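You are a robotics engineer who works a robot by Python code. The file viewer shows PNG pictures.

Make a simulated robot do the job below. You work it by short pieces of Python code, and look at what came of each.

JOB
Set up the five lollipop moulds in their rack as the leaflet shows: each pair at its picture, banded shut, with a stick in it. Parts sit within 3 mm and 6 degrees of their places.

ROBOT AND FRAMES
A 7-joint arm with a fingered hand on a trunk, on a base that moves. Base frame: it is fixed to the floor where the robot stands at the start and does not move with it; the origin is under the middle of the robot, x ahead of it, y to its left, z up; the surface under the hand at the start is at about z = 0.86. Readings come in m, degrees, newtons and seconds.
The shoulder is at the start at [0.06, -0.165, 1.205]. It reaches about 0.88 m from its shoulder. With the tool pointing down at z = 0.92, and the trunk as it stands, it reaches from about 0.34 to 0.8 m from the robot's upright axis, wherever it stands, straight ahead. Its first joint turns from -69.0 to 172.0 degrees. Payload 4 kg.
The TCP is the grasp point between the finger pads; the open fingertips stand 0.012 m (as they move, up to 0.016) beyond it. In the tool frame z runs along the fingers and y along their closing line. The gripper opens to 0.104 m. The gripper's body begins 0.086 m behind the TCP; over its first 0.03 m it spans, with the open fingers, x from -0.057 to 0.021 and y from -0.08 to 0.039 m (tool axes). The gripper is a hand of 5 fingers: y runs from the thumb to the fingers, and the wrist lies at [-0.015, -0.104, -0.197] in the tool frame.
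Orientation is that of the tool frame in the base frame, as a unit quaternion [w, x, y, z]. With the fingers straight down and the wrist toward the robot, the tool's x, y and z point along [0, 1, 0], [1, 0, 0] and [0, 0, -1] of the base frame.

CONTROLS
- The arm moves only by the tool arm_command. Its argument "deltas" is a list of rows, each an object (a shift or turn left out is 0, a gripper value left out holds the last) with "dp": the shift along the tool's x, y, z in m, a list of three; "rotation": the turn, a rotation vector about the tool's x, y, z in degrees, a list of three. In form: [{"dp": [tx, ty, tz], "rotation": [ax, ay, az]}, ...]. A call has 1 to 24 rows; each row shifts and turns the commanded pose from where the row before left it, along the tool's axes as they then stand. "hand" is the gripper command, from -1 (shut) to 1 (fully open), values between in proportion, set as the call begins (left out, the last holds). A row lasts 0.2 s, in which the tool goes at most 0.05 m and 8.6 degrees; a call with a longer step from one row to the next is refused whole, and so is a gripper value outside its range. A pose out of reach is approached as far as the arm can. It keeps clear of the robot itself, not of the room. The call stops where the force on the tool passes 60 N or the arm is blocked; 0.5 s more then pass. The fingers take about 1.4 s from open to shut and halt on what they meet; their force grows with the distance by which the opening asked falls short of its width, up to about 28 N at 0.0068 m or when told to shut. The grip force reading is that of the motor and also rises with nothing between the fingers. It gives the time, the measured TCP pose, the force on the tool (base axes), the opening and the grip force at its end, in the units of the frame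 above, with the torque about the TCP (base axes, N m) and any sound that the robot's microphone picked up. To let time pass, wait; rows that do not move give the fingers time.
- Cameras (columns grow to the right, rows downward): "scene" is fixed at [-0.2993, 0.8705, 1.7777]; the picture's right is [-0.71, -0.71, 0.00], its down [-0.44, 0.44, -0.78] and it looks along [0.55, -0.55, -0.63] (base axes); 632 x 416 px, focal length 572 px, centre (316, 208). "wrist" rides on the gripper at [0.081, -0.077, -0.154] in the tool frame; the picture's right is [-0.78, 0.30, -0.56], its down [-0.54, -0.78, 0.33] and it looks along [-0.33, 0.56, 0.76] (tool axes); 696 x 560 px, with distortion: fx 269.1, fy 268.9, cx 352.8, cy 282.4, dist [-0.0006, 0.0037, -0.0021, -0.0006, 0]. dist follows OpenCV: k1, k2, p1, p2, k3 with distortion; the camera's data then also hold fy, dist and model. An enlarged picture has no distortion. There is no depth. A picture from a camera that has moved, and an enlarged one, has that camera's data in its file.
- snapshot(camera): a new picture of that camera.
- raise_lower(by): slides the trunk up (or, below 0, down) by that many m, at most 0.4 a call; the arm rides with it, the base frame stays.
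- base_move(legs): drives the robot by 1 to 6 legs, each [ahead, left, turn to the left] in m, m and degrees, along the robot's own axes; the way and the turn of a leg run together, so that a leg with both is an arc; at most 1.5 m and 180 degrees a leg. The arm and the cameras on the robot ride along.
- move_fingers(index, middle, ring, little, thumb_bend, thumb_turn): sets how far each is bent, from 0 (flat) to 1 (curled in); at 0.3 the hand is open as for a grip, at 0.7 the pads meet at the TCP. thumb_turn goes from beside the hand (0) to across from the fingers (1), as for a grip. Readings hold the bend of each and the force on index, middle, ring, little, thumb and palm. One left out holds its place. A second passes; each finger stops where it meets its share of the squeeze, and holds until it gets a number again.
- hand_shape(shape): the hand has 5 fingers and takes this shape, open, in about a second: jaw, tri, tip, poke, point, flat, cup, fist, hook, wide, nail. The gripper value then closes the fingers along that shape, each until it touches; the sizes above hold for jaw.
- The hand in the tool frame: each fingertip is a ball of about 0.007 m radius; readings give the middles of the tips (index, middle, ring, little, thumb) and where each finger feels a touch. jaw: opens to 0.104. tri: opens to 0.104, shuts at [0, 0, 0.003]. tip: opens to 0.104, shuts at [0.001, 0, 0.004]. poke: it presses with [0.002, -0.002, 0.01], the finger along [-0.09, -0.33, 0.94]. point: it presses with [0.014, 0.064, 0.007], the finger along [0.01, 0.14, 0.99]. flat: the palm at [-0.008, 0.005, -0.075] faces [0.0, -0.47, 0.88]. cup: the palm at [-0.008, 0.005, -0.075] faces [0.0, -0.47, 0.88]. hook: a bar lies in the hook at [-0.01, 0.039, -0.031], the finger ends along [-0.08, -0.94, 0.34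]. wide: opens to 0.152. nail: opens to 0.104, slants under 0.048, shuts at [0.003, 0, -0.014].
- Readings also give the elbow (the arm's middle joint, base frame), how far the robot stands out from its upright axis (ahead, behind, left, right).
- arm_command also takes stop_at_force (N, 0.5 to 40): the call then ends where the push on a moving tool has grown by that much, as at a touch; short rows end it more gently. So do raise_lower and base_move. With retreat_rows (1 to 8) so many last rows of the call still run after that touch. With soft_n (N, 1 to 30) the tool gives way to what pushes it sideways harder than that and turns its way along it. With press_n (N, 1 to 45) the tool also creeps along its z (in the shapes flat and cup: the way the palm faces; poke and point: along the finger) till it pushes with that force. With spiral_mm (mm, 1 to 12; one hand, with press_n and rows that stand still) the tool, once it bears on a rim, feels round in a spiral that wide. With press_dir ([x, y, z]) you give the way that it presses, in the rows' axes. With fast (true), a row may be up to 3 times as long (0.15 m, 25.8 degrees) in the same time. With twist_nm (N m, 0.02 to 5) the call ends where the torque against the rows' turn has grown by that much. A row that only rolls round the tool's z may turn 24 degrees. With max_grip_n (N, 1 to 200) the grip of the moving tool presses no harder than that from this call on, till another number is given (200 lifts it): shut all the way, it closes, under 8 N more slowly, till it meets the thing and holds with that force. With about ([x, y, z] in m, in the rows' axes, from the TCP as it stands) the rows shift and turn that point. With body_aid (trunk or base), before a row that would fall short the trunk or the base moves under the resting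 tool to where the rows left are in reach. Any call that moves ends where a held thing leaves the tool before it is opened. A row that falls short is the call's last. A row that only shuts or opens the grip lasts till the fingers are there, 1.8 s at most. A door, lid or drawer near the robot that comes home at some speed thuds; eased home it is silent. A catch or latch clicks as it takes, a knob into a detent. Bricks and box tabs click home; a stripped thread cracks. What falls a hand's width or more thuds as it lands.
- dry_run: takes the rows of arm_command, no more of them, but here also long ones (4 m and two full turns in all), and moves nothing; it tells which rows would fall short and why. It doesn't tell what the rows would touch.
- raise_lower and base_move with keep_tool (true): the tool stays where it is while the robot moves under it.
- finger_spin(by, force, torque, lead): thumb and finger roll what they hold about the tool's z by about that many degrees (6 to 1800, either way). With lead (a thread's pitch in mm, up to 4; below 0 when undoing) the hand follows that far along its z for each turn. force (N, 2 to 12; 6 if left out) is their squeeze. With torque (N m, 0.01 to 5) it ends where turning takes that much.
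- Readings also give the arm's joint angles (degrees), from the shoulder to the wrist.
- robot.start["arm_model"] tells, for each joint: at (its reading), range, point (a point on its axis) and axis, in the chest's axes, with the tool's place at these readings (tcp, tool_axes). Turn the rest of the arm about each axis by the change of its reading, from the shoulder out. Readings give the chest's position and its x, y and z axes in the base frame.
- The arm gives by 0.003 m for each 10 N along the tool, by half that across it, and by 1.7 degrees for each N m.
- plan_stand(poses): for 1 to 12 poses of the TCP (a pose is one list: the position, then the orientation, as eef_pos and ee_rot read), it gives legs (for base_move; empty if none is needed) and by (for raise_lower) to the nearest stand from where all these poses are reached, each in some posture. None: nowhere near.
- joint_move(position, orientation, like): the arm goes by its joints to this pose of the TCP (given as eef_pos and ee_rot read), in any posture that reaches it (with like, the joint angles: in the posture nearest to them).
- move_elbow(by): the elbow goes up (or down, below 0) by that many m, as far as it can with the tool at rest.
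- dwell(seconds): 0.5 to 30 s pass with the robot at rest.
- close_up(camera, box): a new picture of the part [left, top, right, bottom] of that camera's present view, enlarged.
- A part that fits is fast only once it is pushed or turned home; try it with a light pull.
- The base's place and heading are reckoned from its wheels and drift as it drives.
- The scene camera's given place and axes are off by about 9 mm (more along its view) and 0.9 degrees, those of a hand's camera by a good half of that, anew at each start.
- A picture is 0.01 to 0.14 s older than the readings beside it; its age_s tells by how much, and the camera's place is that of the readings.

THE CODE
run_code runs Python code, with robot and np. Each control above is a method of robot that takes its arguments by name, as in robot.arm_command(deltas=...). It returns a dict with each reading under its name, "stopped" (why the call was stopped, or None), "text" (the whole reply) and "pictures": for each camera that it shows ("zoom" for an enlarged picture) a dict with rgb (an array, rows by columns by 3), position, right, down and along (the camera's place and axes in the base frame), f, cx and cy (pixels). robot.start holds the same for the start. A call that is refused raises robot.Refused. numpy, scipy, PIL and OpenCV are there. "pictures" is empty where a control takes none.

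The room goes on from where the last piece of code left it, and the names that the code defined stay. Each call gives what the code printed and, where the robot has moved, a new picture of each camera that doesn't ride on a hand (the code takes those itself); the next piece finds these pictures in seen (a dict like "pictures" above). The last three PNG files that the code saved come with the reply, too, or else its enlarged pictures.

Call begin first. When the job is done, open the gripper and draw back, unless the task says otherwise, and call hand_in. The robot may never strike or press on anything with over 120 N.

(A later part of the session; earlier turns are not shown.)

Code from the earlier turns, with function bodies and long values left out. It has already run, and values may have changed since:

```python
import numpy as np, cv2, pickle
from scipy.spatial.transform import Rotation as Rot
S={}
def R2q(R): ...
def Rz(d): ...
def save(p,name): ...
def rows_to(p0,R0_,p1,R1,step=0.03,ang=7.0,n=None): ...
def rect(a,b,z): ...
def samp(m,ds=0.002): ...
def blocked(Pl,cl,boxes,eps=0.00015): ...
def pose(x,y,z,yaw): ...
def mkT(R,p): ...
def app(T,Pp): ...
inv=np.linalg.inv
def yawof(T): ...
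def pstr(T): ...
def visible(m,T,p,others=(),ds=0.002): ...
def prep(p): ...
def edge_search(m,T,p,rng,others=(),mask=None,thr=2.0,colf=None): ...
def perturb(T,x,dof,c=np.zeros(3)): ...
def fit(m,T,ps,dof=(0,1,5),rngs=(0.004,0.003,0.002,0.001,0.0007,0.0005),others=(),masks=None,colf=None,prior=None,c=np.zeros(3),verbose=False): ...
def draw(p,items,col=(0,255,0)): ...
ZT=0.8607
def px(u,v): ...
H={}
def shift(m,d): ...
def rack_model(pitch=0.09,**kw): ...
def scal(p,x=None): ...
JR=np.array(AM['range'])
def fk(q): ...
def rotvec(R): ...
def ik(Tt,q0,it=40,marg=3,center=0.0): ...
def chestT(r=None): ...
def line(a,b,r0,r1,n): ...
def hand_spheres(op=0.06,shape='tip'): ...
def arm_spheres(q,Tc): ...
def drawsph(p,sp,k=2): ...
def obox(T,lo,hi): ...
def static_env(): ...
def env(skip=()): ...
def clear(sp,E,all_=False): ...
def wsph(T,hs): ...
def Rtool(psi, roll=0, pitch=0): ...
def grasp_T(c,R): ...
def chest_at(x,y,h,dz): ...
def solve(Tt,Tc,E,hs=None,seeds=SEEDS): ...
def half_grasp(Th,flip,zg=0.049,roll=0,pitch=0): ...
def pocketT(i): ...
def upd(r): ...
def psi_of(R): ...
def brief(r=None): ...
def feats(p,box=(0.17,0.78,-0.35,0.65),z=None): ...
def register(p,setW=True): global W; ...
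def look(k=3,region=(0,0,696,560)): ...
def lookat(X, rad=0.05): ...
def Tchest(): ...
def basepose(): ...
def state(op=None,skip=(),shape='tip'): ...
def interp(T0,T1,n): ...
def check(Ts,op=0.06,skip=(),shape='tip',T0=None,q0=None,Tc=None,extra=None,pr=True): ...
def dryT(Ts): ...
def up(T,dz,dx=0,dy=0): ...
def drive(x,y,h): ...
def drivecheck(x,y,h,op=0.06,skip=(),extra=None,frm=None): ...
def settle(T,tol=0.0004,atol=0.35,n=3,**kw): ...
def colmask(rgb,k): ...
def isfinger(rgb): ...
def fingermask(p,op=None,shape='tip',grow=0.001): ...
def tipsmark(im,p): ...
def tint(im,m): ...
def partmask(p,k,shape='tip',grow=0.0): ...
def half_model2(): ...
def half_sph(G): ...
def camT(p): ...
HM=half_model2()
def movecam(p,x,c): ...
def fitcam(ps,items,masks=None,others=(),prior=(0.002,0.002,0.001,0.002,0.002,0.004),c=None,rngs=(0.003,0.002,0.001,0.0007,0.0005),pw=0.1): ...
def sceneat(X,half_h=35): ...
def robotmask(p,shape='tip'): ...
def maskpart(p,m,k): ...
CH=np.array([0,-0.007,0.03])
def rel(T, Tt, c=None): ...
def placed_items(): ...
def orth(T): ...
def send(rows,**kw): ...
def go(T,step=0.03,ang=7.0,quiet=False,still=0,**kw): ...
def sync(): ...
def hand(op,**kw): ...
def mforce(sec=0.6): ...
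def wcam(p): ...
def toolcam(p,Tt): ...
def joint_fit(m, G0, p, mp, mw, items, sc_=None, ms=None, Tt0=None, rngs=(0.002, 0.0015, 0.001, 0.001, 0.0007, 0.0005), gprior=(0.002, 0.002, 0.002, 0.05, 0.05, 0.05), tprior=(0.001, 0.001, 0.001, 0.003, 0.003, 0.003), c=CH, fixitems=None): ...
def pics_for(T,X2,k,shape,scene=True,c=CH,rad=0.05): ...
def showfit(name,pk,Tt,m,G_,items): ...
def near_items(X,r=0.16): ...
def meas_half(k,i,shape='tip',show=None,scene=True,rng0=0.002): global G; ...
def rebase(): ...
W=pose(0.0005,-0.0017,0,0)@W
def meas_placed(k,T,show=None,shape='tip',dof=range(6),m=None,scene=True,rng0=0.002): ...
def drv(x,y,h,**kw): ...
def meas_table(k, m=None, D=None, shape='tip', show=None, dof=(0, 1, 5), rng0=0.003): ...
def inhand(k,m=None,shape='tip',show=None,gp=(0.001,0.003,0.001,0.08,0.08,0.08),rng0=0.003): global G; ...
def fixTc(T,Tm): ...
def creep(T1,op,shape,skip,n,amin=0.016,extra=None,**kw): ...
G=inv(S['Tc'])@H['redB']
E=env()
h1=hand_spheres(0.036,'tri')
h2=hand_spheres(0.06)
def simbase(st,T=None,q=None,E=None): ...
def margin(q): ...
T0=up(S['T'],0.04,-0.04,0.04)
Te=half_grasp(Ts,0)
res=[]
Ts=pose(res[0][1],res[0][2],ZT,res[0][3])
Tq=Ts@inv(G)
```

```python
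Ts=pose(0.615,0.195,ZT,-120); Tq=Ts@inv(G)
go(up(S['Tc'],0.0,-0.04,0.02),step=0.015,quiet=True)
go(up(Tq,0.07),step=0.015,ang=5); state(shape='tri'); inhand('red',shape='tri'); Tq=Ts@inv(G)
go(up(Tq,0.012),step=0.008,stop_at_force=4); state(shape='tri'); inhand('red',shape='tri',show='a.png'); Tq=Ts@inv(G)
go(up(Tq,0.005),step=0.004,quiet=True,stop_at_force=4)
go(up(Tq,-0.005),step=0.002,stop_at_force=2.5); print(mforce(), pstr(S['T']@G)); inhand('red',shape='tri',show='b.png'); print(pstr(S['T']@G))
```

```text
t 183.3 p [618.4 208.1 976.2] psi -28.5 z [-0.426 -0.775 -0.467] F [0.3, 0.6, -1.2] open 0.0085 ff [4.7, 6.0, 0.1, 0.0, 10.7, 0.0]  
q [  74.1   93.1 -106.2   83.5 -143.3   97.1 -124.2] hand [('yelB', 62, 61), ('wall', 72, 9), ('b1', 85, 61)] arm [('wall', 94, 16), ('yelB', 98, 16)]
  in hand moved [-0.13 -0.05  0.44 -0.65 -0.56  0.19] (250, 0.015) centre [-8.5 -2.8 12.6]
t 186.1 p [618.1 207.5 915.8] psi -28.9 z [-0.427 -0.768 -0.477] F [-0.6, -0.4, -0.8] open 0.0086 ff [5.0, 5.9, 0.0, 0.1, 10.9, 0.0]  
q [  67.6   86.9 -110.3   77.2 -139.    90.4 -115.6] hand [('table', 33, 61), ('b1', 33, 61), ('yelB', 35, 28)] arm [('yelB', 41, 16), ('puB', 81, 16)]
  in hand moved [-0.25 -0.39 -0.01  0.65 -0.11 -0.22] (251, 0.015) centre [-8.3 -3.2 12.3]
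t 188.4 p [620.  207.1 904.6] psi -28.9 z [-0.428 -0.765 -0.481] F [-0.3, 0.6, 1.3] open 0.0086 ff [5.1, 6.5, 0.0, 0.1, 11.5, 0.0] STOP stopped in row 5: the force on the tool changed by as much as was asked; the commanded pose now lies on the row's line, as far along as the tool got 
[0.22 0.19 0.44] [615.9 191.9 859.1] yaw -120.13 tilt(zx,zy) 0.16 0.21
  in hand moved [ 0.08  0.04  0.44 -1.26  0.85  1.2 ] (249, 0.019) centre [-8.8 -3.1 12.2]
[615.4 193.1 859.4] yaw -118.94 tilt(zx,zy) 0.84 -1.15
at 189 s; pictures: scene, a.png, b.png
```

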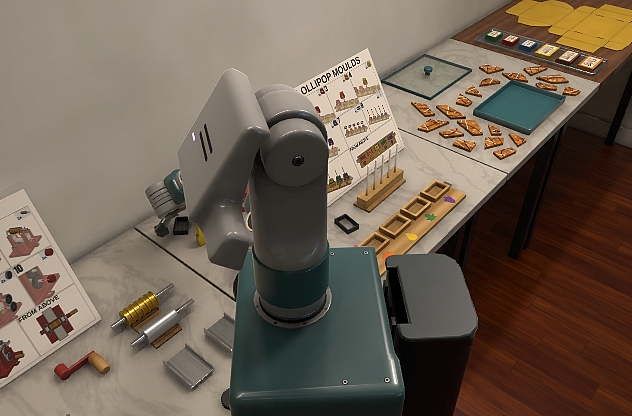

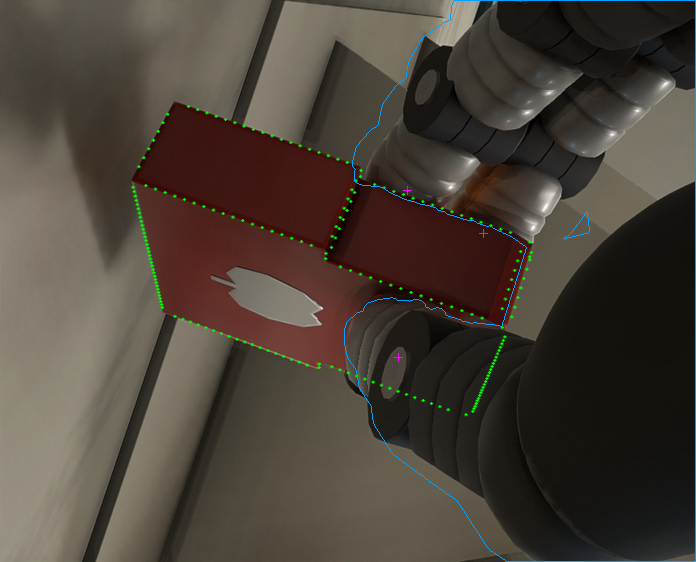

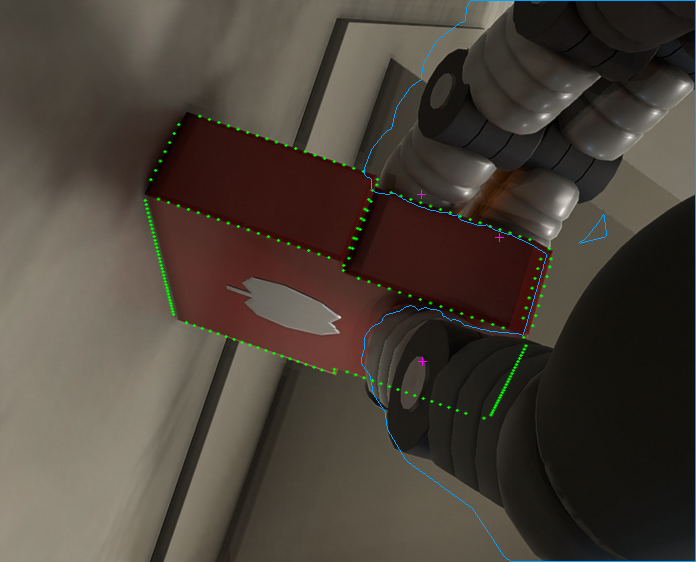

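```python
T=S['T']@G; H['redB']=pose(T[0,3],T[1,3],ZT,yawof(T))
hand(0.022); hand(0.036); brief()
go(up(S['Tc'],0.04,0.005,0.01),step=0.008,stop_at_force=4)
Tm=meas_table('redB',shape='tri',dof=(0,1,2,5),show='a.png'); H['redB']=pose(Tm[0,3],Tm[1,3],ZT,yawof(Tm))
go(up(S['Tc'],0.06,-0.01,0.02))
T1=mkT(Rtool(-28,-15),[0.56,0.28,1.04]); check([T1],op=0.036,shape='tri')
if dryT([T1]): go(T1)
state(shape='tri')
Te=half_grasp(H['redB'],1,roll=-20); print(psi_of(Te[:3,:3]),clear(wsph(Te,hand_spheres(0.06)),env(['redB']),True))
Tth=grasp_T(app(H['redB'],[0,-0.007,0.048]),Rtool(yawof(H['redB'])+90,-12)); print(clear(wsph(Tth,hand_spheres(0.036,'tri')),env(['redB']),True))
Ts=pose(0.365,0.13,ZT,0); Tq=Ts@inv(H['redB'])@Tth; print(psi_of(Tq[:3,:3]),clear(wsph(Tq,hand_spheres(0.036,'tri')),env(['redB']),True), clear(wsph(half_grasp(Ts,0),hand_spheres(0.06)),env(['redB']),True))
for st in [(x,y,h,dz) for x in (-0.04,-0.1) for y in (0.2,0.3,0.4) for h in (0,-20) for dz in (0.05,)]:
    q,Tc,em,cm=simbase(st)
    o=check([up(Tth,0.05),Tth,up(Tth,0.1),up(Tq,0.1),Tq,up(Tq,0.05),half_grasp(Ts,0),up(half_grasp(pocketT(0),0),0.08),half_grasp(pocketT(0),0)],op=0.036,shape='tri',q0=q,Tc=Tc,pr=False,skip=['redB'])
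    print(st,round(em,3),round(cm,3),[(round(a[2]*1000),round(margin(a[3]))) for a in o])
```

```text
t 191.3 p [619.9 206.9 904.7] psi -28.9 z [-0.428 -0.765 -0.481] F [-0.3, 0.0, -0.3] open 0.0339 ff [0.1, 0.1, 0.0, 0.0, 0.0, 0.0]  
t 193.4 p [623.  217.6 943.2] psi -28.8 z [-0.428 -0.765 -0.481] F [-0.1, 0.1, -0.1] open 0.0339 ff [0.1, 0.1, 0.0, 0.0, 0.0, 0.0]  
  seen redB [ 1.46  1.77 -0.12  0.    0.    0.17] (165, 0.067)
t 194.4 p [ 612.2  239.  1006.5] psi -28.9 z [-0.428 -0.764 -0.483] F [-0.2, -0.9, 0.1] open 0.0339 ff [0.0, 0.1, 0.1, 0.0, 0.0, 0.0]  
  hand 74 redB #0, arm 105 wall, ikerr 0.0 q [  88.  122.  -93.  116. -131.   85. -113.]
  dry: every row is in reach
t 197.0 p [ 558.5  281.3 1038.3] psi -27.7 z [-0.116 -0.226 -0.967] F [-0.1, -0.8, -0.7] open 0.0339 ff [0.1, 0.0, 0.1, 0.0, 0.0, 0.0]  
q [  86.4  123.   -90.1  117.  -129.6   85.6 -113.1] hand [('leaf', 107, 38), ('yelB', 109, 0), ('orB', 112, 20)] arm [('leaf', 197, 16), ('wall', 207, 16)]
61.22940241323917 [('leaf', 2, 48), ('table', 40, 10), ('leafbase', 52, 10), ('b2', 53, 0)]
[('table', 37, 0), ('b2', 44, 0), ('orB', 48, 22), ('leaf', 59, 53)]
90.0 [('b5', 28, 20), ('grB', 33, 12), ('table', 37, 0), ('rack', 46, 0)] [('rack', 22, 10), ('redA', 37, 12), ('table', 40, 0), ('b5', 48, 0)]
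(-0.04, 0.2, 0, 0.05) 0.0 0.197 [(0, 28), (0, 26), (0, 29), (40, 1), (37, 1), (27, 1), (16, 9), (26, 1), (22, 1)]
(-0.04, 0.2, -20, 0.05) 0.076 0.147 [(48, 2), (4, 1), (2, 2), (1, 1), (0, 1), (0, 1), (0, 17), (0, 1), (0, 1)]
(-0.04, 0.3, 0, 0.05) 0.0 0.197 [(0, 27), (0, 26), (0, 29), (103, 1), (99, 1), (89, 1), (76, 6), (87, 1), (81, 1)]
(-0.04, 0.3, -20, 0.05) 0.0 0.197 [(0, 15), (0, 13), (0, 16), (140, 1), (76, 1), (68, 1), (57, 14), (75, 1), (72, 1)]
(-0.04, 0.4, 0, 0.05) 0.0 0.197 [(0, 29), (0, 28), (0, 31), (170, 1), (184, 1), (152, 1), (139, 12), (0, 1), (0, 2)]
(-0.04, 0.4, -20, 0.05) 0.0 0.197 [(0, 27), (0, 25), (0, 28), (136, 1), (178, 1), (122, 1), (110, 19), (134, 1), (131, 1)]
(-0.1, 0.2, 0, 0.05) 0.0 0.197 [(0, 21), (0, 19), (0, 23), (57, 1), (125, 1), (43, 1), (32, 15), (50, 1), (47, 1)]
(-0.1, 0.2, -20, 0.05) 0.102 0.139 [(85, 1), (53, 1), (53, 1), (136, 1), (6, 1), (2, 1), (0, 21), (0, 1), (0, 1)]
(-0.1, 0.3, 0, 0.05) 0.0 0.197 [(0, 32), (0, 31), (0, 34), (110, 1), (105, 1), (95, 1), (82, 14), (98, 1), (95, 1)]
(-0.1, 0.3, -20, 0.05) 0.003 0.196 [(0, 2), (6, 1), (3, 4), (121, 1), (61, 1), (55, 1), (121, 20), (132, 1), (63, 1)]
(-0.1, 0.4, 0, 0.05) 0.0 0.197 [(0, 33), (0, 32), (0, 35), (169, 1), (163, 1), (143, 1), (134, 13), (160, 1), (157, 1)]
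(-0.1, 0.4, -20, 0.05) 0.0 0.197 [(0, 16), (0, 13), (0, 17), (151, 1), (107, 1), (98, 1), (89, 26), (144, 1), (141, 1)]
at 197 s; pictures: scene, a.png
```

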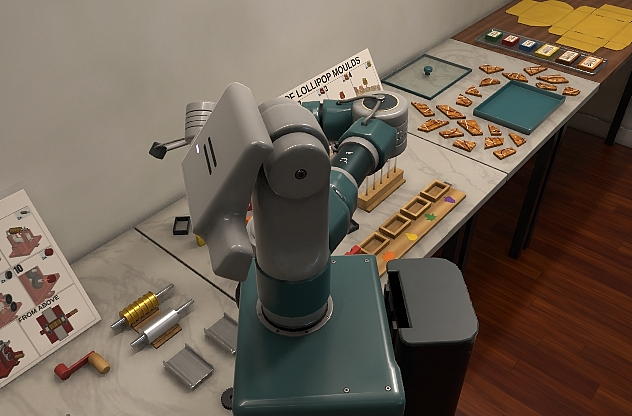

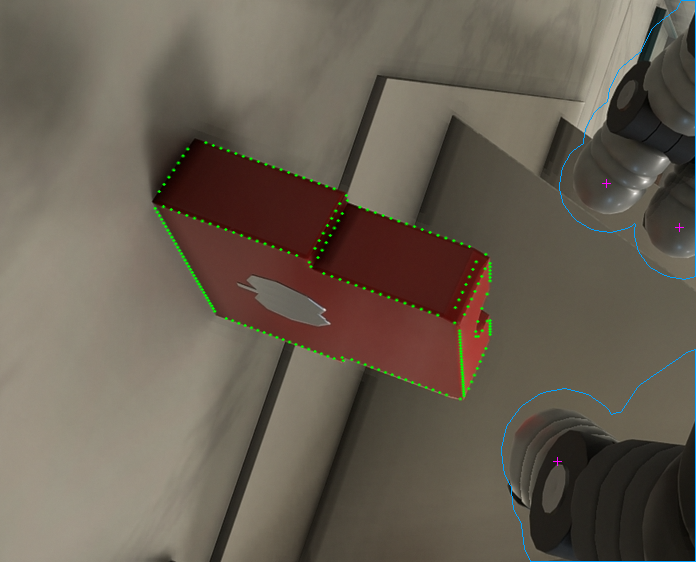

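```python
def simpath(Ts,q,Tc,T0,center=0.15):
    out=[]
    for T1 in Ts:
        n=int(max(np.linalg.norm(T1[:3,3]-T0[:3,3])/0.03,np.degrees(np.linalg.norm(Rot.from_matrix(T0[:3,:3].T@T1[:3,:3]).as_rotvec()))/8))+1; em=0; mm=99
        for T in interp(T0,T1,n):
            q,e=ik(inv(Tc)@T,q,it=8,marg=1,center=center); em=max(em,e); mm=min(mm,margin(q))
        out.append((round(em*1000),round(mm),q)); T0=T1
    return out
tk={}
for k,fl in dict(orB=1,orA=0,yelB=0,yelA=0,grB=1,grA=0,puB=1,puA=0).items(): tk[k]=half_grasp(H[k],fl)
tk['redth']=Tth; tk['redq']=Tq
for i in range(5): tk['P%d'%i]=half_grasp(pocketT(i),0)
Th=mkT(Rtool(60),[0.36,0.2,1.0])
print(' '*22,' '.join('%5s'%k for k in tk))
for st in [(x,y,h,dz) for x in (-0.04,-0.12) for y in (0.05,0.2,0.35) for h in (-15,0,15) for dz in (0.0,0.12)]:
    Tc=chest_at(*st); q,e=ik(inv(Tc)@Th,[50,30,-50,100,40,-60,20],it=40,center=0.3); row=''
    for k,T in tk.items():
        o=simpath([up(T,0.08),T],q,Tc,Th); row+=' %5s'%('-' if max(a[0] for a in o)>1 else min(a[1] for a in o))
    print('%5.2f %5.2f %4d %4.2f'%st,row,q.round())
```

```text
orB   orA  yelB  yelA   grB   grA   puB   puA redth  redq    P0    P1    P2    P3    P4
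-0.04  0.05  -15 0.00      2     -     -     -    12     9     -     -     -    29    28    21    19    20    20 [ 76.   3. -80. 110.  62. -70.  30.]
-0.04  0.05  -15 0.12      1     3     -     -    13     7     -     -     -    30    29    25    23    24    25 [ 55.   4. -81. 105.  45. -69.  20.]
-0.04  0.05    0 0.00     20     9     -     9    16    27    14    11     2    20    19    12    10    11    11 [ 73.  19. -76. 119.  59. -75.  36.]
-0.04  0.05    0 0.12     18    13     -    10    12    25    12     6     -    25    23    16    14    16    16 [ 51.  19. -74. 114.  41. -72.  26.]
-0.04  0.05   15 0.00     18    15    22    16    12    19    20    21    15    11    10     3     2     3     4 [ 70.  36. -70. 128.  57. -78.  42.]
-0.04  0.05   15 0.12     20    19    21    14     8    23    25    26    15    17    15     8     7     8     9 [ 45.  35. -66. 123.  38. -73.  32.]
-0.04  0.20  -15 0.00     23    10     5    19    20    25    21    16     9    22    17    18    19    20    20 [ 70.  28. -71. 122.  71. -71.  15.]
-0.04  0.20  -15 0.12     25    16     -    21    20    29    20    13     3    26    21    22    24    24    25 [ 50.  28. -71. 118.  55. -67.   5.]
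-0.04  0.20    0 0.00     14     3    19    12    11    15    16    17    14    12     8     9    10    11    11 [ 64.  46. -63. 132.  69. -73.  20.]
-0.04  0.20    0 0.12     19     9    23    16    16    20    21    22    18    18    13    14    15    16    16 [ 43.  45. -62. 127.  52. -65.  12.]
-0.04  0.20   15 0.00      5     -    10     3     2     7     7     8     6     4     -     2     3     3     3 [ 50.  65. -48. 140.  69. -71.  23.]
-0.04  0.20   15 0.12     11     2    15     9     8    12    12    14    11    10     5     8     8     9     9 [ 30.  63. -51. 134.  49. -58.  19.]
-0.04  0.35  -15 0.00     22     -    26    11    17    24    23    25    23    23    19    22    23    15     5 [ 62.  51. -59. 123.  86. -70. -10.]
-0.04  0.35  -15 0.12     27     -    19    17    22    29    28    30    26    28    24    27    27    25    15 [ 46.  50. -61. 118.  74. -61. -18.]
-0.04  0.35    0 0.00     14     -    18     3     8    16    14    17    14    15    11    14    15    15    13 [ 46.  73. -43. 131.  89. -65.  -8.]
-0.04  0.35    0 0.12     19     -    23     9    14    21    19    22    19    20    16    19    20    20    20 [ 31.  70. -50. 126.  75. -51. -14.]
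-0.04  0.35   15 0.00      7     -    11     -     1     9     8    10     8     9     6     9     9    10    10 [ 35. 107. -45. 137. 103. -38. -16.]
-0.04  0.35   15 0.12     13     -    17     2     7    15    13    15    13    14    11    14    14    15    13 [ 12.  98. -46. 132.  77. -23.  -6.]
-0.12  0.05  -15 0.00      -     -     -     -    11     -     -     -     -    26    25    28    28    29    29 [ 77.   1. -78.  94.  67. -67.  16.]
-0.12  0.05  -15 0.12      -     3     -     -    10     -     -     -     -    26    25    28    28    28    28 [ 59.   1. -78.  89.  53. -63.   9.]
-0.12  0.05    0 0.00     16    15     -    11    21    21     9     -     -    36    33    27    26    27    28 [ 72.  18. -72. 104.  63. -72.  22.]
-0.12  0.05    0 0.12     12    16     -    10    23    17     3     -     -    41    37    31    30    31    32 [ 55.  17. -71. 100.  49. -66.  15.]
-0.12  0.05   15 0.00     26    26     -    21    16    33    31    24     -    26    24    18    17    19    19 [ 68.  36. -65. 114.  61. -74.  27.]
-0.12  0.05   15 0.12     30    28     -    24    18    37    25    15     -    31    28    23    22    23    24 [ 49.  34. -62. 110.  47. -67.  20.]
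-0.12  0.20  -15 0.00     21    22     -    19    27    24    15     3     -    39    34    35    32    25    18 [ 71.  23. -70. 105.  75. -70.   3.]
-0.12  0.20  -15 0.12     17    27     -    19    29    20    11     -     -    43    38    39    39    33    26 [ 56.  22. -70. 101.  63. -64.  -5.]
-0.12  0.20    0 0.00     29    14     -    23    22    29    32    28    18    29    24    25    27    27    22 [ 66.  41. -62. 116.  73. -71.   8.]
-0.12  0.20    0 0.12     34    19     -    26    25    34    30    22     -    33    28    29    31    31    32 [ 49.  40. -62. 111.  60. -63.   1.]
-0.12  0.20   15 0.00     21     5    26    17    17    22    22    24    18    20    15    17    18    19    19 [ 55.  61. -50. 125.  74. -69.  12.]
-0.12  0.20   15 0.12     26    11    14    22    22    27    27    29    24    25    20    22    23    23    21 [ 37.  59. -51. 120.  60. -58.   7.]
-0.12  0.35  -15 0.00     38     7     -    27    33    20    36    23    14    38    33    27    20    12     4 [ 67.  41. -62. 106.  87. -71. -17.]
-0.12  0.35  -15 0.12     36    13     -    32    38    26    32    19     -    44    40    35    28    20    11 [ 53.  40. -63. 101.  78. -62. -25.]
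-0.12  0.35    0 0.00     30     -    27    18    24    21    31    24    26    31    27    30    25    15     3 [ 56.  62. -50. 115.  89. -69. -15.]
-0.12  0.35    0 0.12     34     5     -    23    29    27    35    30    33    35    31    34    35    26    13 [ 41.  60. -52. 110.  80. -57. -21.]
-0.12  0.35   15 0.00     22     -    27     9    16    20    23    23    18    24    20    23    24    24    12 [ 32.  90. -34. 122. 100. -52. -17.]
-0.12  0.35   15 0.12     27     -    32    15    21    29    28    30    27    29    25    28    23    17    16 [ 22.  84. -43. 117.  88. -39. -20.]
at 197 s; pictures: none, as the robot has not moved
```

```python
r=upd(robot.base_move(legs=[[0,0,-basepose()[2]+5]],keep_tool=True)); sync(); brief(); state(shape='tri')
upd(robot.raise_lower(by=0.07)); sync()
drv(-0.36,0.5,5); 
go(mkT(Rtool(-10),S['p']+[0.0,0.0,0.08])); state(shape='tri')
Tc=Tchest(); Tt=mkT(Rtool(40),S['p']); q,e=ik(inv(Tc)@Tt,[50,40,-55,100,60,-60,30],it=40,center=0.3); print(q.round(),e)
def jmove(T,like):
    Tb=inv(W)@T; r=upd(robot.joint_move(position=[float(v) for v in Tb[:3,3]],orientation=R2q(Tb[:3,:3]),like=[float(v) for v in like])); S['Tc']=T.copy(); brief(); return r
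E=env(); cm=9
for s_ in np.linspace(0,1,30):
    qq=S['q']+(q-S['q'])*s_; T=Tc@fk(qq)[0]; cm=min(cm,clear(np.vstack([wsph(T,hand_spheres()),arm_spheres(qq,Tc)[2:]]),E)[0])
print('joint-line clearance',cm,S['p'],basepose())
```

```text
t 203.5 p [ 549.9  262.9 1039.1] psi -29.7 z [-0.128 -0.226 -0.966] F [0.7, -0.2, 0.5] open 0.0339 ff [0.1, 0.0, 0.0, 0.0, 0.1, 0.0]  
q [  89.3   58.9  -89.8  101.8 -130.    92.9 -110.1] hand [('leaf', 91, 38), ('orB', 109, 20), ('yelB', 116, 0)] arm [('leaf', 187, 16), ('wall', 216, 16)]
drive clearance (np.float64(0.10126360418929432), 'leaf', np.int64(28))
base [-0.362  0.5    5.014] None
t 209.2 p [ 231.2  216.6 1189.7] psi -10.1 z [ 0.003 -0.    -1.   ] F [0.7, 0.2, -0.7] open 0.0339 ff [0.1, 0.1, 0.0, 0.1, 0.0, 0.0]  
q [  94.1   70.1  -81.   104.3 -113.8   77.8 -130. ] hand [('redA', 247, 10), ('orA', 276, 20), ('grA', 279, 0)] arm [('redA', 379, 16), ('orA', 393, 16)]
[ 71.  67. -50.  88.  92. -77. -17.] 5.400806500378748e-07
joint-line clearance 0.2478399471513617 [0.2312 0.2166 1.1897] (np.float64(-0.36247956275642906), np.float64(0.4996610259185411), 5.014116239946531)
at 209 s; pictures: scene
```

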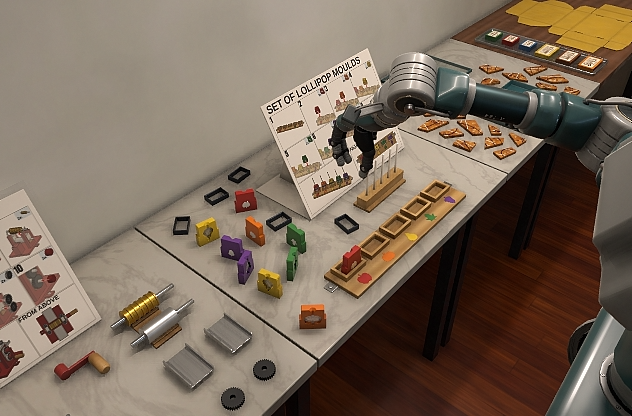

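```python
try:
    jmove(Tt,q); state(shape='tri')
except robot.Refused as ex_: print('refused',ex_)
```

```text
t 216.2 p [ 231.3  216.6 1189.3] psi 40.0 z [-0.003 -0.005 -1.   ] F [0.4, 0.5, 0.1] open 0.034 ff [0.0, 0.0, 0.1, 0.1, 0.0, 0.0]  
q [ 70.2  67.2 -48.7  89.5  91.7 -77.3 -16.2] hand [('redA', 248, 10), ('orA', 271, 0), ('grA', 278, 10)] arm [('redA', 375, 16), ('orA', 407, 16)]
at 216 s; pictures: scene
```

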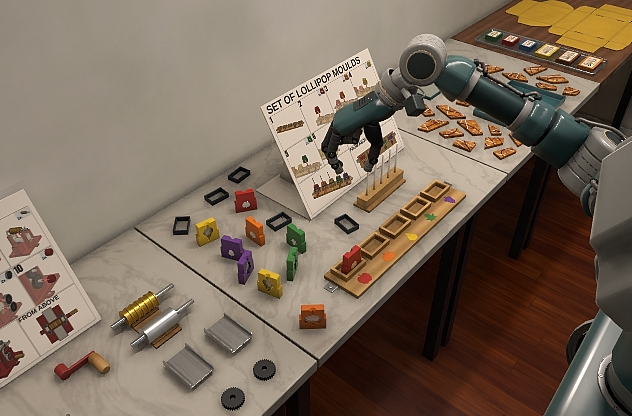

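```python
T1=mkT(Rtool(10),[0.16,0.52,1.10]); check([T1],op=0.036,shape='tri')
if dryT([T1]): go(T1)
drv(-0.36,0.25,5); drv(-0.09,0.24,8)
go(mkT(Rtool(-15),[0.44,0.25,1.05])); state(shape='tri')
p=register(look()); sync(); print(basepose())
for k in ['redB','orB']:
    T,e=fit(HM,H[k],[p],others=[(HM,H[j]) for j in H if j!=k],masks=[fingermask(p,shape='tri')]); print(k,pstr(T),e,rel(T,H[k])); H[k]=T
Tth=grasp_T(app(H['redB'],[0,-0.007,0.048]),Rtool(yawof(H['redB'])+90,-8))
Ts=pose(0.372,0.125,ZT,0); Tq=Ts@inv(H['redB'])@Tth
Ts_=[up(Tth,0.05),Tth,up(Tth,0.1),up(Tq,0.1),Tq]
check(Ts_,op=0.036,shape='tri',skip=['redB']); dryT(Ts_)
save(cv2.resize(draw(p,placed_items()),None,fx=0.5,fy=0.5,interpolation=cv2.INTER_AREA),'a.png')
```

```text
hand 207 orA #10, arm 315 orA, ikerr 0.0 q [ 68.  34. -67. 117.  43. -94.  66.]
  dry: every row is in reach
t 219.5 p [ 158.6  522.2 1099.7] psi 10.2 z [-0.     0.006 -1.   ] F [0.0, -0.1, -1.0] open 0.034 ff [0.0, 0.1, 0.0, 0.0, 0.0, 0.1]  
drive clearance (np.float64(0.16915284185472326), 'orA', np.int64(0))
base [-0.364  0.247  5.514] None
drive clearance (np.float64(0.1468310745946349), 'leaf', np.int64(28))
base [-0.097  0.232  8.114] None
t 226.3 p [ 440.8  249.5 1048.6] psi -15.1 z [ 0.004 -0.002 -1.   ] F [-0.5, 1.1, 0.0] open 0.034 ff [0.0, 0.0, 0.1, 0.1, 0.1, 0.0]  
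q [  61.1   30.6  -67.6  113.6   30.5 -107.3   87. ] hand [('orB', 118, 0), ('grB', 122, 10), ('grA', 123, 20)] arm [('sticks', 163, 5), ('rack', 226, 5)]
reg 968 / 1341 scale 0.9969 dyaw 0.61 shift at centre [ 3.4 11.4]
(np.float64(-0.09185580520404583), np.float64(0.2355508962059724), 8.719187006293645)
redB [613.2 189.8 860.7] yaw -119.66 tilt(zx,zy) 0.00 0.00 (175, 0.159) [ 2.54 -2.15  0.    0.    0.   -0.89]
orB [503.1 245.0 860.7] yaw 179.69 tilt(zx,zy) 0.00 0.00 (178, 0.109) [ 0.06 -0.18  0.    0.    0.   -0.37]
  hand 30 leaf #40, arm 74 leaf, ikerr 0.0 q [ 64.  21. -70.  67.  27. -90.  78.]
  hand 37 table #0, arm 69 leaf, ikerr 0.2 q [ 61.  19. -72.  61.  24. -84.  79.]
  hand 21 leaf #40, arm 70 leaf, ikerr 0.2 q [ 68.  22. -69.  70.  29. -95.  76.]
  hand 4 leaf #38, arm 83 leaf, ikerr 0.0 q [ 59.  74. -72. 117.  99. -51. -50.]
  hand 26 b5 #20, arm 65 sticks, ikerr 0.0 q [ 50.  68. -78. 109.  95. -40. -58.]
  dry: every row is in reach
at 226 s; pictures: scene, a.png
```

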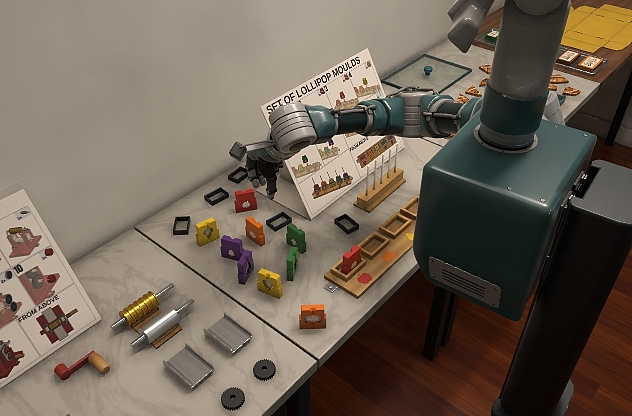

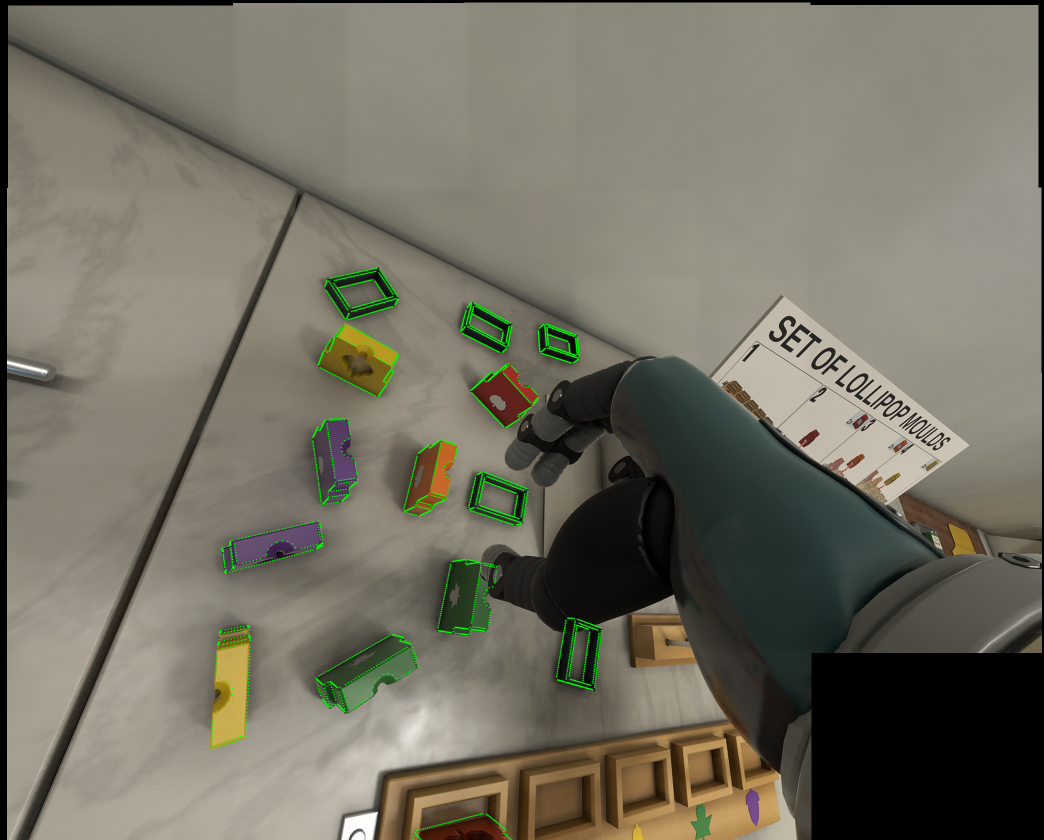

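```python
helpers16=r'''
class Halt(Exception): pass
def sgo(Ts,op,shape='tip',skip=(),extra=None,hmin=0.015,amin=0.03,step=0.025,**kw):
    o=check(Ts,op=op,shape=shape,skip=skip,extra=extra,pr=False)
    h=min(a[0] for a in o); a_=min(a[1] for a in o)
    if h<hmin or a_<amin: check(Ts,op=op,shape=shape,skip=skip,extra=extra); raise Halt('clearance')
    T0=S['Tc']; rows=[]
    for T in Ts: rows+=rows_to(T0[:3,3],T0[:3,:3],T[:3,3],T[:3,:3],n=max(1,min(6,24//len(Ts)))); T0=T
    t=robot.dry_run(deltas=rows)['text'].split('\n')[0]
    if not t.startswith('every'): raise Halt(t)
    for T in Ts:
        r=go(T,quiet=True,step=step,**kw)
        if r['stopped']: raise Halt('stopped')
        ca=clear(arm_spheres(S['q'],Tchest())[2:],env(skip))
        if ca[0]<amin*0.7: raise Halt('arm near %s'%(ca,))
    print('  sgo hand %d arm %d (now %d) q'%(h*1000,a_*1000,ca[0]*1000),S['q'].round())
def send(rows,**kw):
    Tc=S['Tc'].copy()
    for rw in rows: Tc=Tc@mkT(Rot.from_rotvec(np.radians(rw.get('rotation',[0,0,0]))).as_matrix(),rw.get('dp',[0,0,0]))
    r=upd(robot.arm_command(deltas=rows,**kw))
    off=np.linalg.norm(Tc[:3,3]-S['p'])>0.008 or np.degrees(np.linalg.norm(Rot.from_matrix(Tc[:3,:3].T@S['R']).as_rotvec()))>2.5
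    if r['stopped'] or off or 'press_n' in kw or 'soft_n' in kw: 
        if off and not r['stopped']: print('  resync',rel(S['T'],Tc))
        Tc=mkT(Tc[:3,:3],S['p']) if (r['stopped'] and not off) else S['T'].copy()
    S['Tc']=orth(Tc); return r
def fixpos(T,Tm,c=CH): S['Tc']=mkT(np.eye(3),app(T,c)-app(Tm,c))@S['Tc']
def pick_half(k,Tg,shape='tip',op=0.06,via=(),grip=12,show='pick.png',lift=0.075,hmin=0.004):
    global G
    if S['r']['shape']!=shape: upd(robot.hand_shape(shape=shape))
    if abs(S['r']['opening']-op)>0.004: hand(op)
    sgo(list(via)+[up(Tg,0.03)],op,shape,skip=[k])
    Tm=meas_table(k,shape=shape,dof=(0,1,2,5)); 
    if np.linalg.norm(rel(Tm,H[k])[:3])>6 or abs(rel(Tm,H[k])[5])>4: raise Halt('part not where expected')
    fixpos(H[k],Tm)
    c=clear(wsph(Tg,hand_spheres(op,shape)),env([k]))
    if c[0]<hmin: raise Halt('tight %s'%(c,))
    r=go(up(Tg,0.014),step=0.006,quiet=True,stop_at_force=4)
    if r['stopped']: raise Halt('stopped')
    Tm=meas_table(k,shape=shape,dof=(0,1,2,5)); fixpos(H[k],Tm)
    r=go(Tg,step=0.005,quiet=True,stop_at_force=4)
    if r['stopped']: raise Halt('stopped')
    for it in range(3):
        Tm=meas_table(k,shape=shape,dof=(0,1,2,5),show=show); fixpos(H[k],Tm); e=rel(S['Tc'],Tg)
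        if abs(e[0])<(0.9 if shape=='tip' else 1.5) and abs(e[1])<1.5 or it==2: break
        go(Tg,quiet=True)
    Th=H[k].copy(); Th[:3,:3]=Tm[:3,:3]; G=inv(S['Tc'])@Th; print('  grasp err',e)
    send([{},{},{}],hand=-1,max_grip_n=grip); r=upd(robot.dwell(seconds=0.6)); brief()
    if max(r['finger forces'][:2])<2: raise Halt('no grip')
    inhand(k,shape=shape); del H[k]
    go(up(S['Tc'],0.015),step=0.005,quiet=True); go(up(S['Tc'],lift-0.015),step=0.015,quiet=True); inhand(k,shape=shape,show=show)
def put_table(k,Ts,shape='tip',op=0.06,via=(),show='put.png'):
    o0=S['r']['opening']+0.005
    sgo(list(via)+[up(Ts@inv(G),0.03)],o0,shape,extra=half_sph(G),hmin=0.008)
    inhand(k,shape=shape); Tq=Ts@inv(G)
    r=go(up(Tq,0.005),step=0.007,quiet=True,stop_at_force=4)
    if r['stopped']: raise Halt('stopped')
    r=go(up(Tq,-0.005),step=0.002,stop_at_force=2.5,quiet=True); T=S['T']@G; print('  down at',pstr(T))
    H[k]=pose(T[0,3],T[1,3],ZT,yawof(T)); hand((o0+op)/2); hand(op)
    go(up(S['Tc'],0.035),step=0.008,quiet=True)
    Tm=meas_table(k,shape=shape,dof=(0,1,2,5),show=show); H[k]=pose(Tm[0,3],Tm[1,3],ZT,yawof(Tm))
'''
open('helpers16.py','w').write(helpers16); exec(helpers16)
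Tth=grasp_T(app(H['redB'],[0,-0.007,0.049]),Rtool(yawof(H['redB'])+90,-12))
pick_half('redB',Tth,'tri',0.036,via=[up(Tth,0.08,-0.04,0.04)],lift=0.04)
```

```text
sgo hand 46 arm 79 (now 81) q [ 65.  18. -72.  62.  26. -90.  76.]
  seen redB [-0.33 -0.72 -2.63  0.    0.    0.26] (159, 0.092)
  seen redB [-0.41 -0.43  0.27  0.    0.    0.2 ] (140, 0.081)
  seen redB [-0.15  0.78  0.65  0.    0.    0.38] (134, 0.105)
  grasp err [ 0.04 -0.78  0.66  0.   -0.   -0.  ]
t 234.8 p [605.1 195.9 911.7] psi -29.3 z [-0.11  -0.184 -0.977] F [0.1, -0.3, -0.1] open 0.0104 ff [5.9, 5.1, 0.0, 0.0, 10.8, 0.0]  
  in hand moved [ 0.35 -0.25  0.19 -0.68  0.16 -0.67] (265, 0.018) centre [-0.   0.5  4.2]
  in hand moved [-0.06  0.05  0.15 -0.34 -0.48  0.27] (270, 0.012) centre [-0.   0.6  4. ]
at 237 s; pictures: scene, pick.png
```

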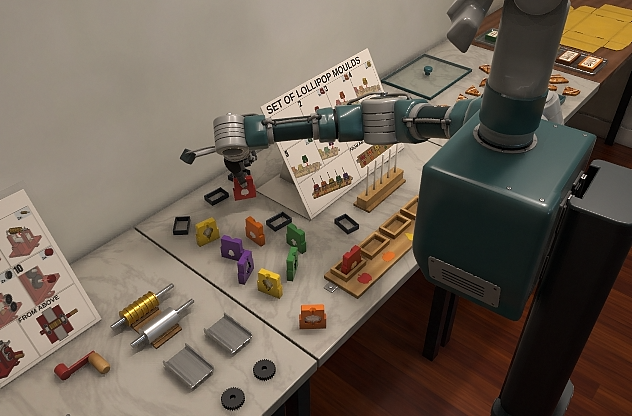

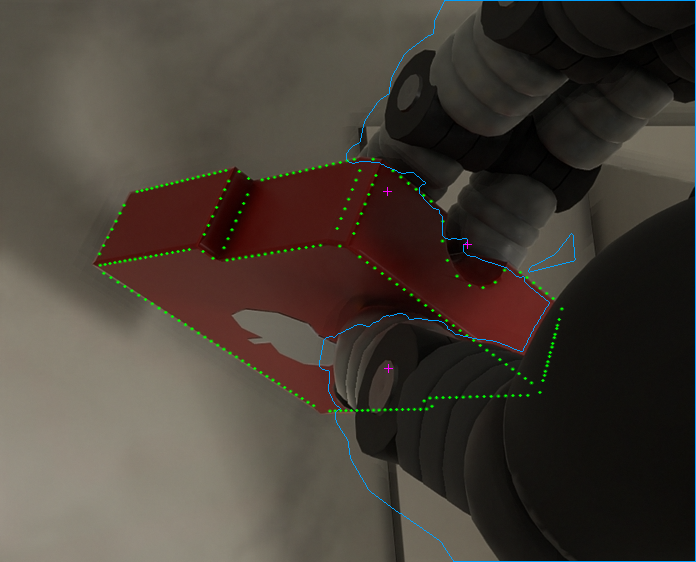

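```python
Ts=pose(0.375,0.125,ZT,0); Tq=Ts@inv(G); T0=S['Tc']
v=[up(T0,0.05,-0.01,0.04),mkT(Rz(50)@T0[:3,:3],[0.46,0.24,1.01]),up(Tq,0.09,0.0,0.02)]
put_table('redB',Ts,'tri',0.036,via=v)
go(up(S['Tc'],0.03),quiet=True)
Te=half_grasp(H['redB'],0)
pick_half('redB',Te,via=[up(Te,0.065)])
```

```text
sgo hand 27 arm 87 (now 88) q [ 57.  72. -83. 113.  94. -38. -56.]
  in hand moved [-0.11 -0.5  -0.08  0.42 -0.26  0.53] (271, 0.012) centre [0.1 0.1 4.1]
t 246.5 p [372.8 119.1 911.2] psi 89.8 z [ 0.197  0.013 -0.98 ] F [-0.1, 0.4, 0.2] open 0.0114 ff [5.9, 5.3, 0.1, 0.0, 11.2, 0.0] STOP stopped in row 5: the force on the tool changed by as much as was asked; the commanded pose now lies on the row's line, as far along as the tool got 
  down at [373.4 126.5 860.2] yaw 0.35 tilt(zx,zy) 0.05 -0.21
  seen redB [ 1.78  0.75 -0.39  0.    0.    0.79] (160, 0.064)
  sgo hand 51 arm 118 (now 129) q [ 46.  64. -76. 129.  22. -73.  81.]
  seen redB [ 1.27 -1.86 -1.08  0.    0.    0.28] (178, 0.099)
  seen redB [-0.81  1.02  1.71  0.    0.    0.04] (170, 0.092)
  seen redB [ 0.21  0.14 -1.03  0.    0.    0.03] (164, 0.088)
  grasp err [-0.14 -0.21 -1.03  0.   -0.    0.  ]
t 262.3 p [375.9 118.2 913.2] psi 1.3 z [-0.003  0.003 -1.   ] F [0.0, 0.0, -1.3] open 0.039 ff [11.2, 0.1, 0.0, 0.0, 11.4, 0.0]  
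  in hand moved [-1.61 -0.01  0.19 -0.09 -0.27 -0.  ] (280, 0.019) centre [ 0.1 -1.4  5.8]
  in hand moved [ 0.    0.21  0.37 -0.19  0.04 -0.05] (277, 0.021) centre [ 0.3 -1.4  5.5]
at 265 s; pictures: scene, put.png, pick.png
```

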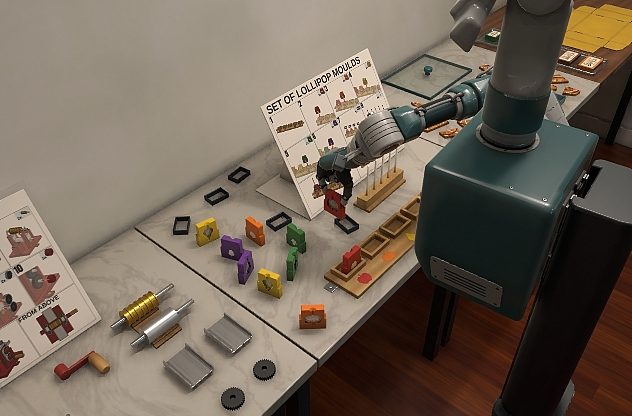

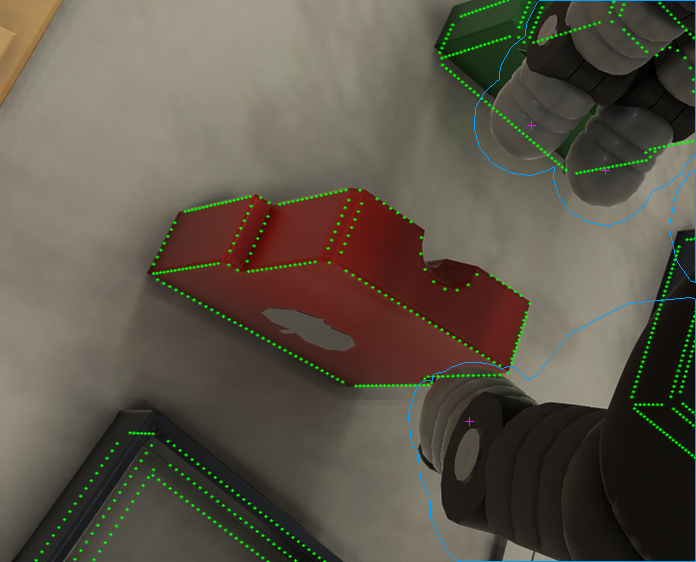

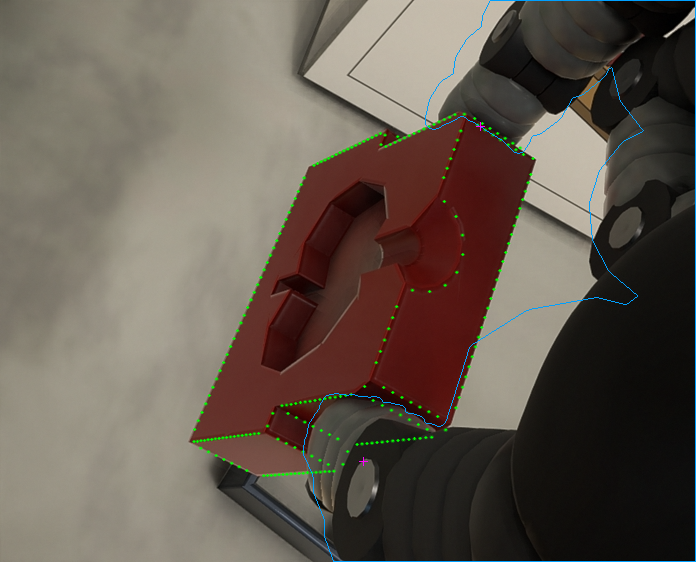

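```python
Tf=pocketT(0)
sgo([mkT(Rtool(50),[0.33,0.15,1.005]),Tf@pose(0,-0.006,0.07,0)@inv(G)],0.046,extra=half_sph(G),hmin=0.008)
sync(); T=meas_half('red',0,rng0=0.003); rebase(); print(rel(T,Tf),S['mi'])
go(Tf@pose(0,-0.005,0.04,0)@inv(G),step=0.008,stop_at_force=3,quiet=True); T=meas_half('red',0); rebase(); print(rel(T,Tf),S['mi'])
go(Tf@pose(0,-0.003,0.019,0)@inv(G),step=0.006,stop_at_force=3,quiet=True); T=meas_half('red',0,show='a.png'); rebase(); print(rel(T,Tf),S['mi']); state()
```

```text
sgo hand 13 arm 173 (now 178) q [ 61.  68. -80. 126.  92. -51. -35.]
[-3.21 -8.95 69.98  0.23  0.08  0.12] [(281, 232), (128, 105), (138, 81)]
[-0.11 -5.52 39.48 -0.07 -0.06  0.22] [(208, 170), (106, 87), (109, 59)]
[ 0.06 -2.94 18.79  0.25 -0.03  0.02] [(182, 164), (89, 61), (95, 51)]
q [ 55.   66.1 -82.8 123.2  86.2 -45.6 -36.6] hand [('redA', 5, 10), ('rack', 45, 0), ('table', 71, 0)] arm [('redA', 128, 16), ('sticks', 155, 16)]
at 271 s; pictures: scene, a.png
```

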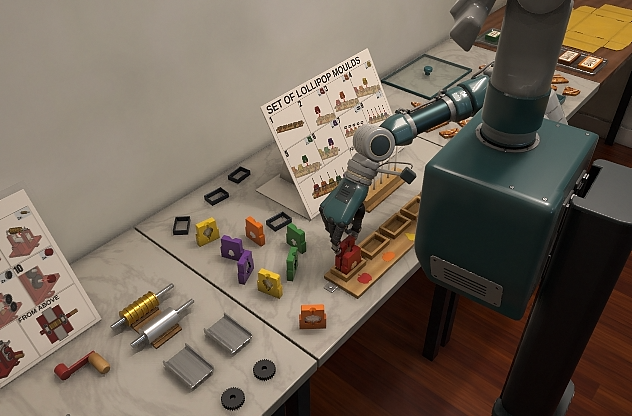

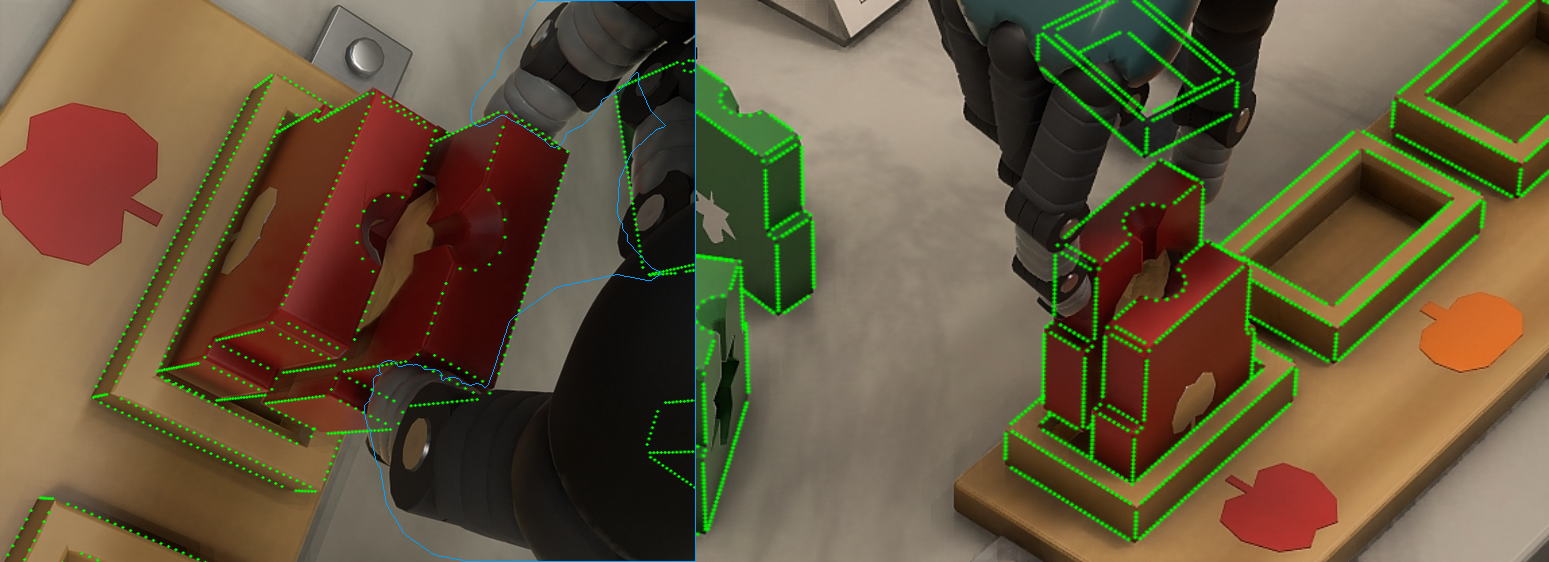

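```python
go(Tf@pose(0,-0.0008,0.016,0)@inv(G),step=0.002,stop_at_force=3,quiet=True); T=meas_half('red',0); rebase(); print(rel(T,Tf),S['mi'],mforce())
r=go(Tf@pose(0,-0.0003,0.006,0)@inv(G),step=0.002,stop_at_force=3); T=meas_half('red',0,show='a.png'); rebase(); print(rel(T,Tf),S['mi'],mforce())
if not r['stopped']:
    r=go(Tf@pose(0,-0.0002,-0.003,0)@inv(G),step=0.002,stop_at_force=3); T=meas_half('red',0,show='b.png'); rebase(); print(rel(T,Tf),S['mi'],mforce())
```

```text
[ 0.11 -0.87 16.87 -0.28  0.01 -0.26] [(181, 162), (85, 61), (86, 53)] [ 0.03 -0.31 -0.91]
t 274.4 p [277.8 182.6 929. ] psi 93.5 z [-0.008 -0.008 -1.   ] F [-0.3, 0.0, -1.5] open 0.0391 ff [11.4, 0.0, 0.1, 0.0, 11.4, 0.0]  
[ 0.45  0.3   4.87 -0.23  0.4  -0.14] [(182, 169), (64, 58), (81, 62)] [ 0.02  0.03 -1.17]
t 276.6 p [279.1 182.2 924.3] psi 93.5 z [-0.012 -0.    -1.   ] F [0.1, 0.2, 0.7] open 0.0391 ff [11.4, 0.1, 0.1, 0.1, 11.6, 0.1] STOP stopped in row 4: the force on the tool changed by as much as was asked; the commanded pose now lies on the row's line, as far along as the tool got 
[ 0.3   0.04 -0.08 -0.18  0.22 -0.24] [(179, 167), (67, 54), (81, 49)] [ 0.08 -0.28 -0.08]
at 277 s; pictures: scene, a.png, b.png
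```

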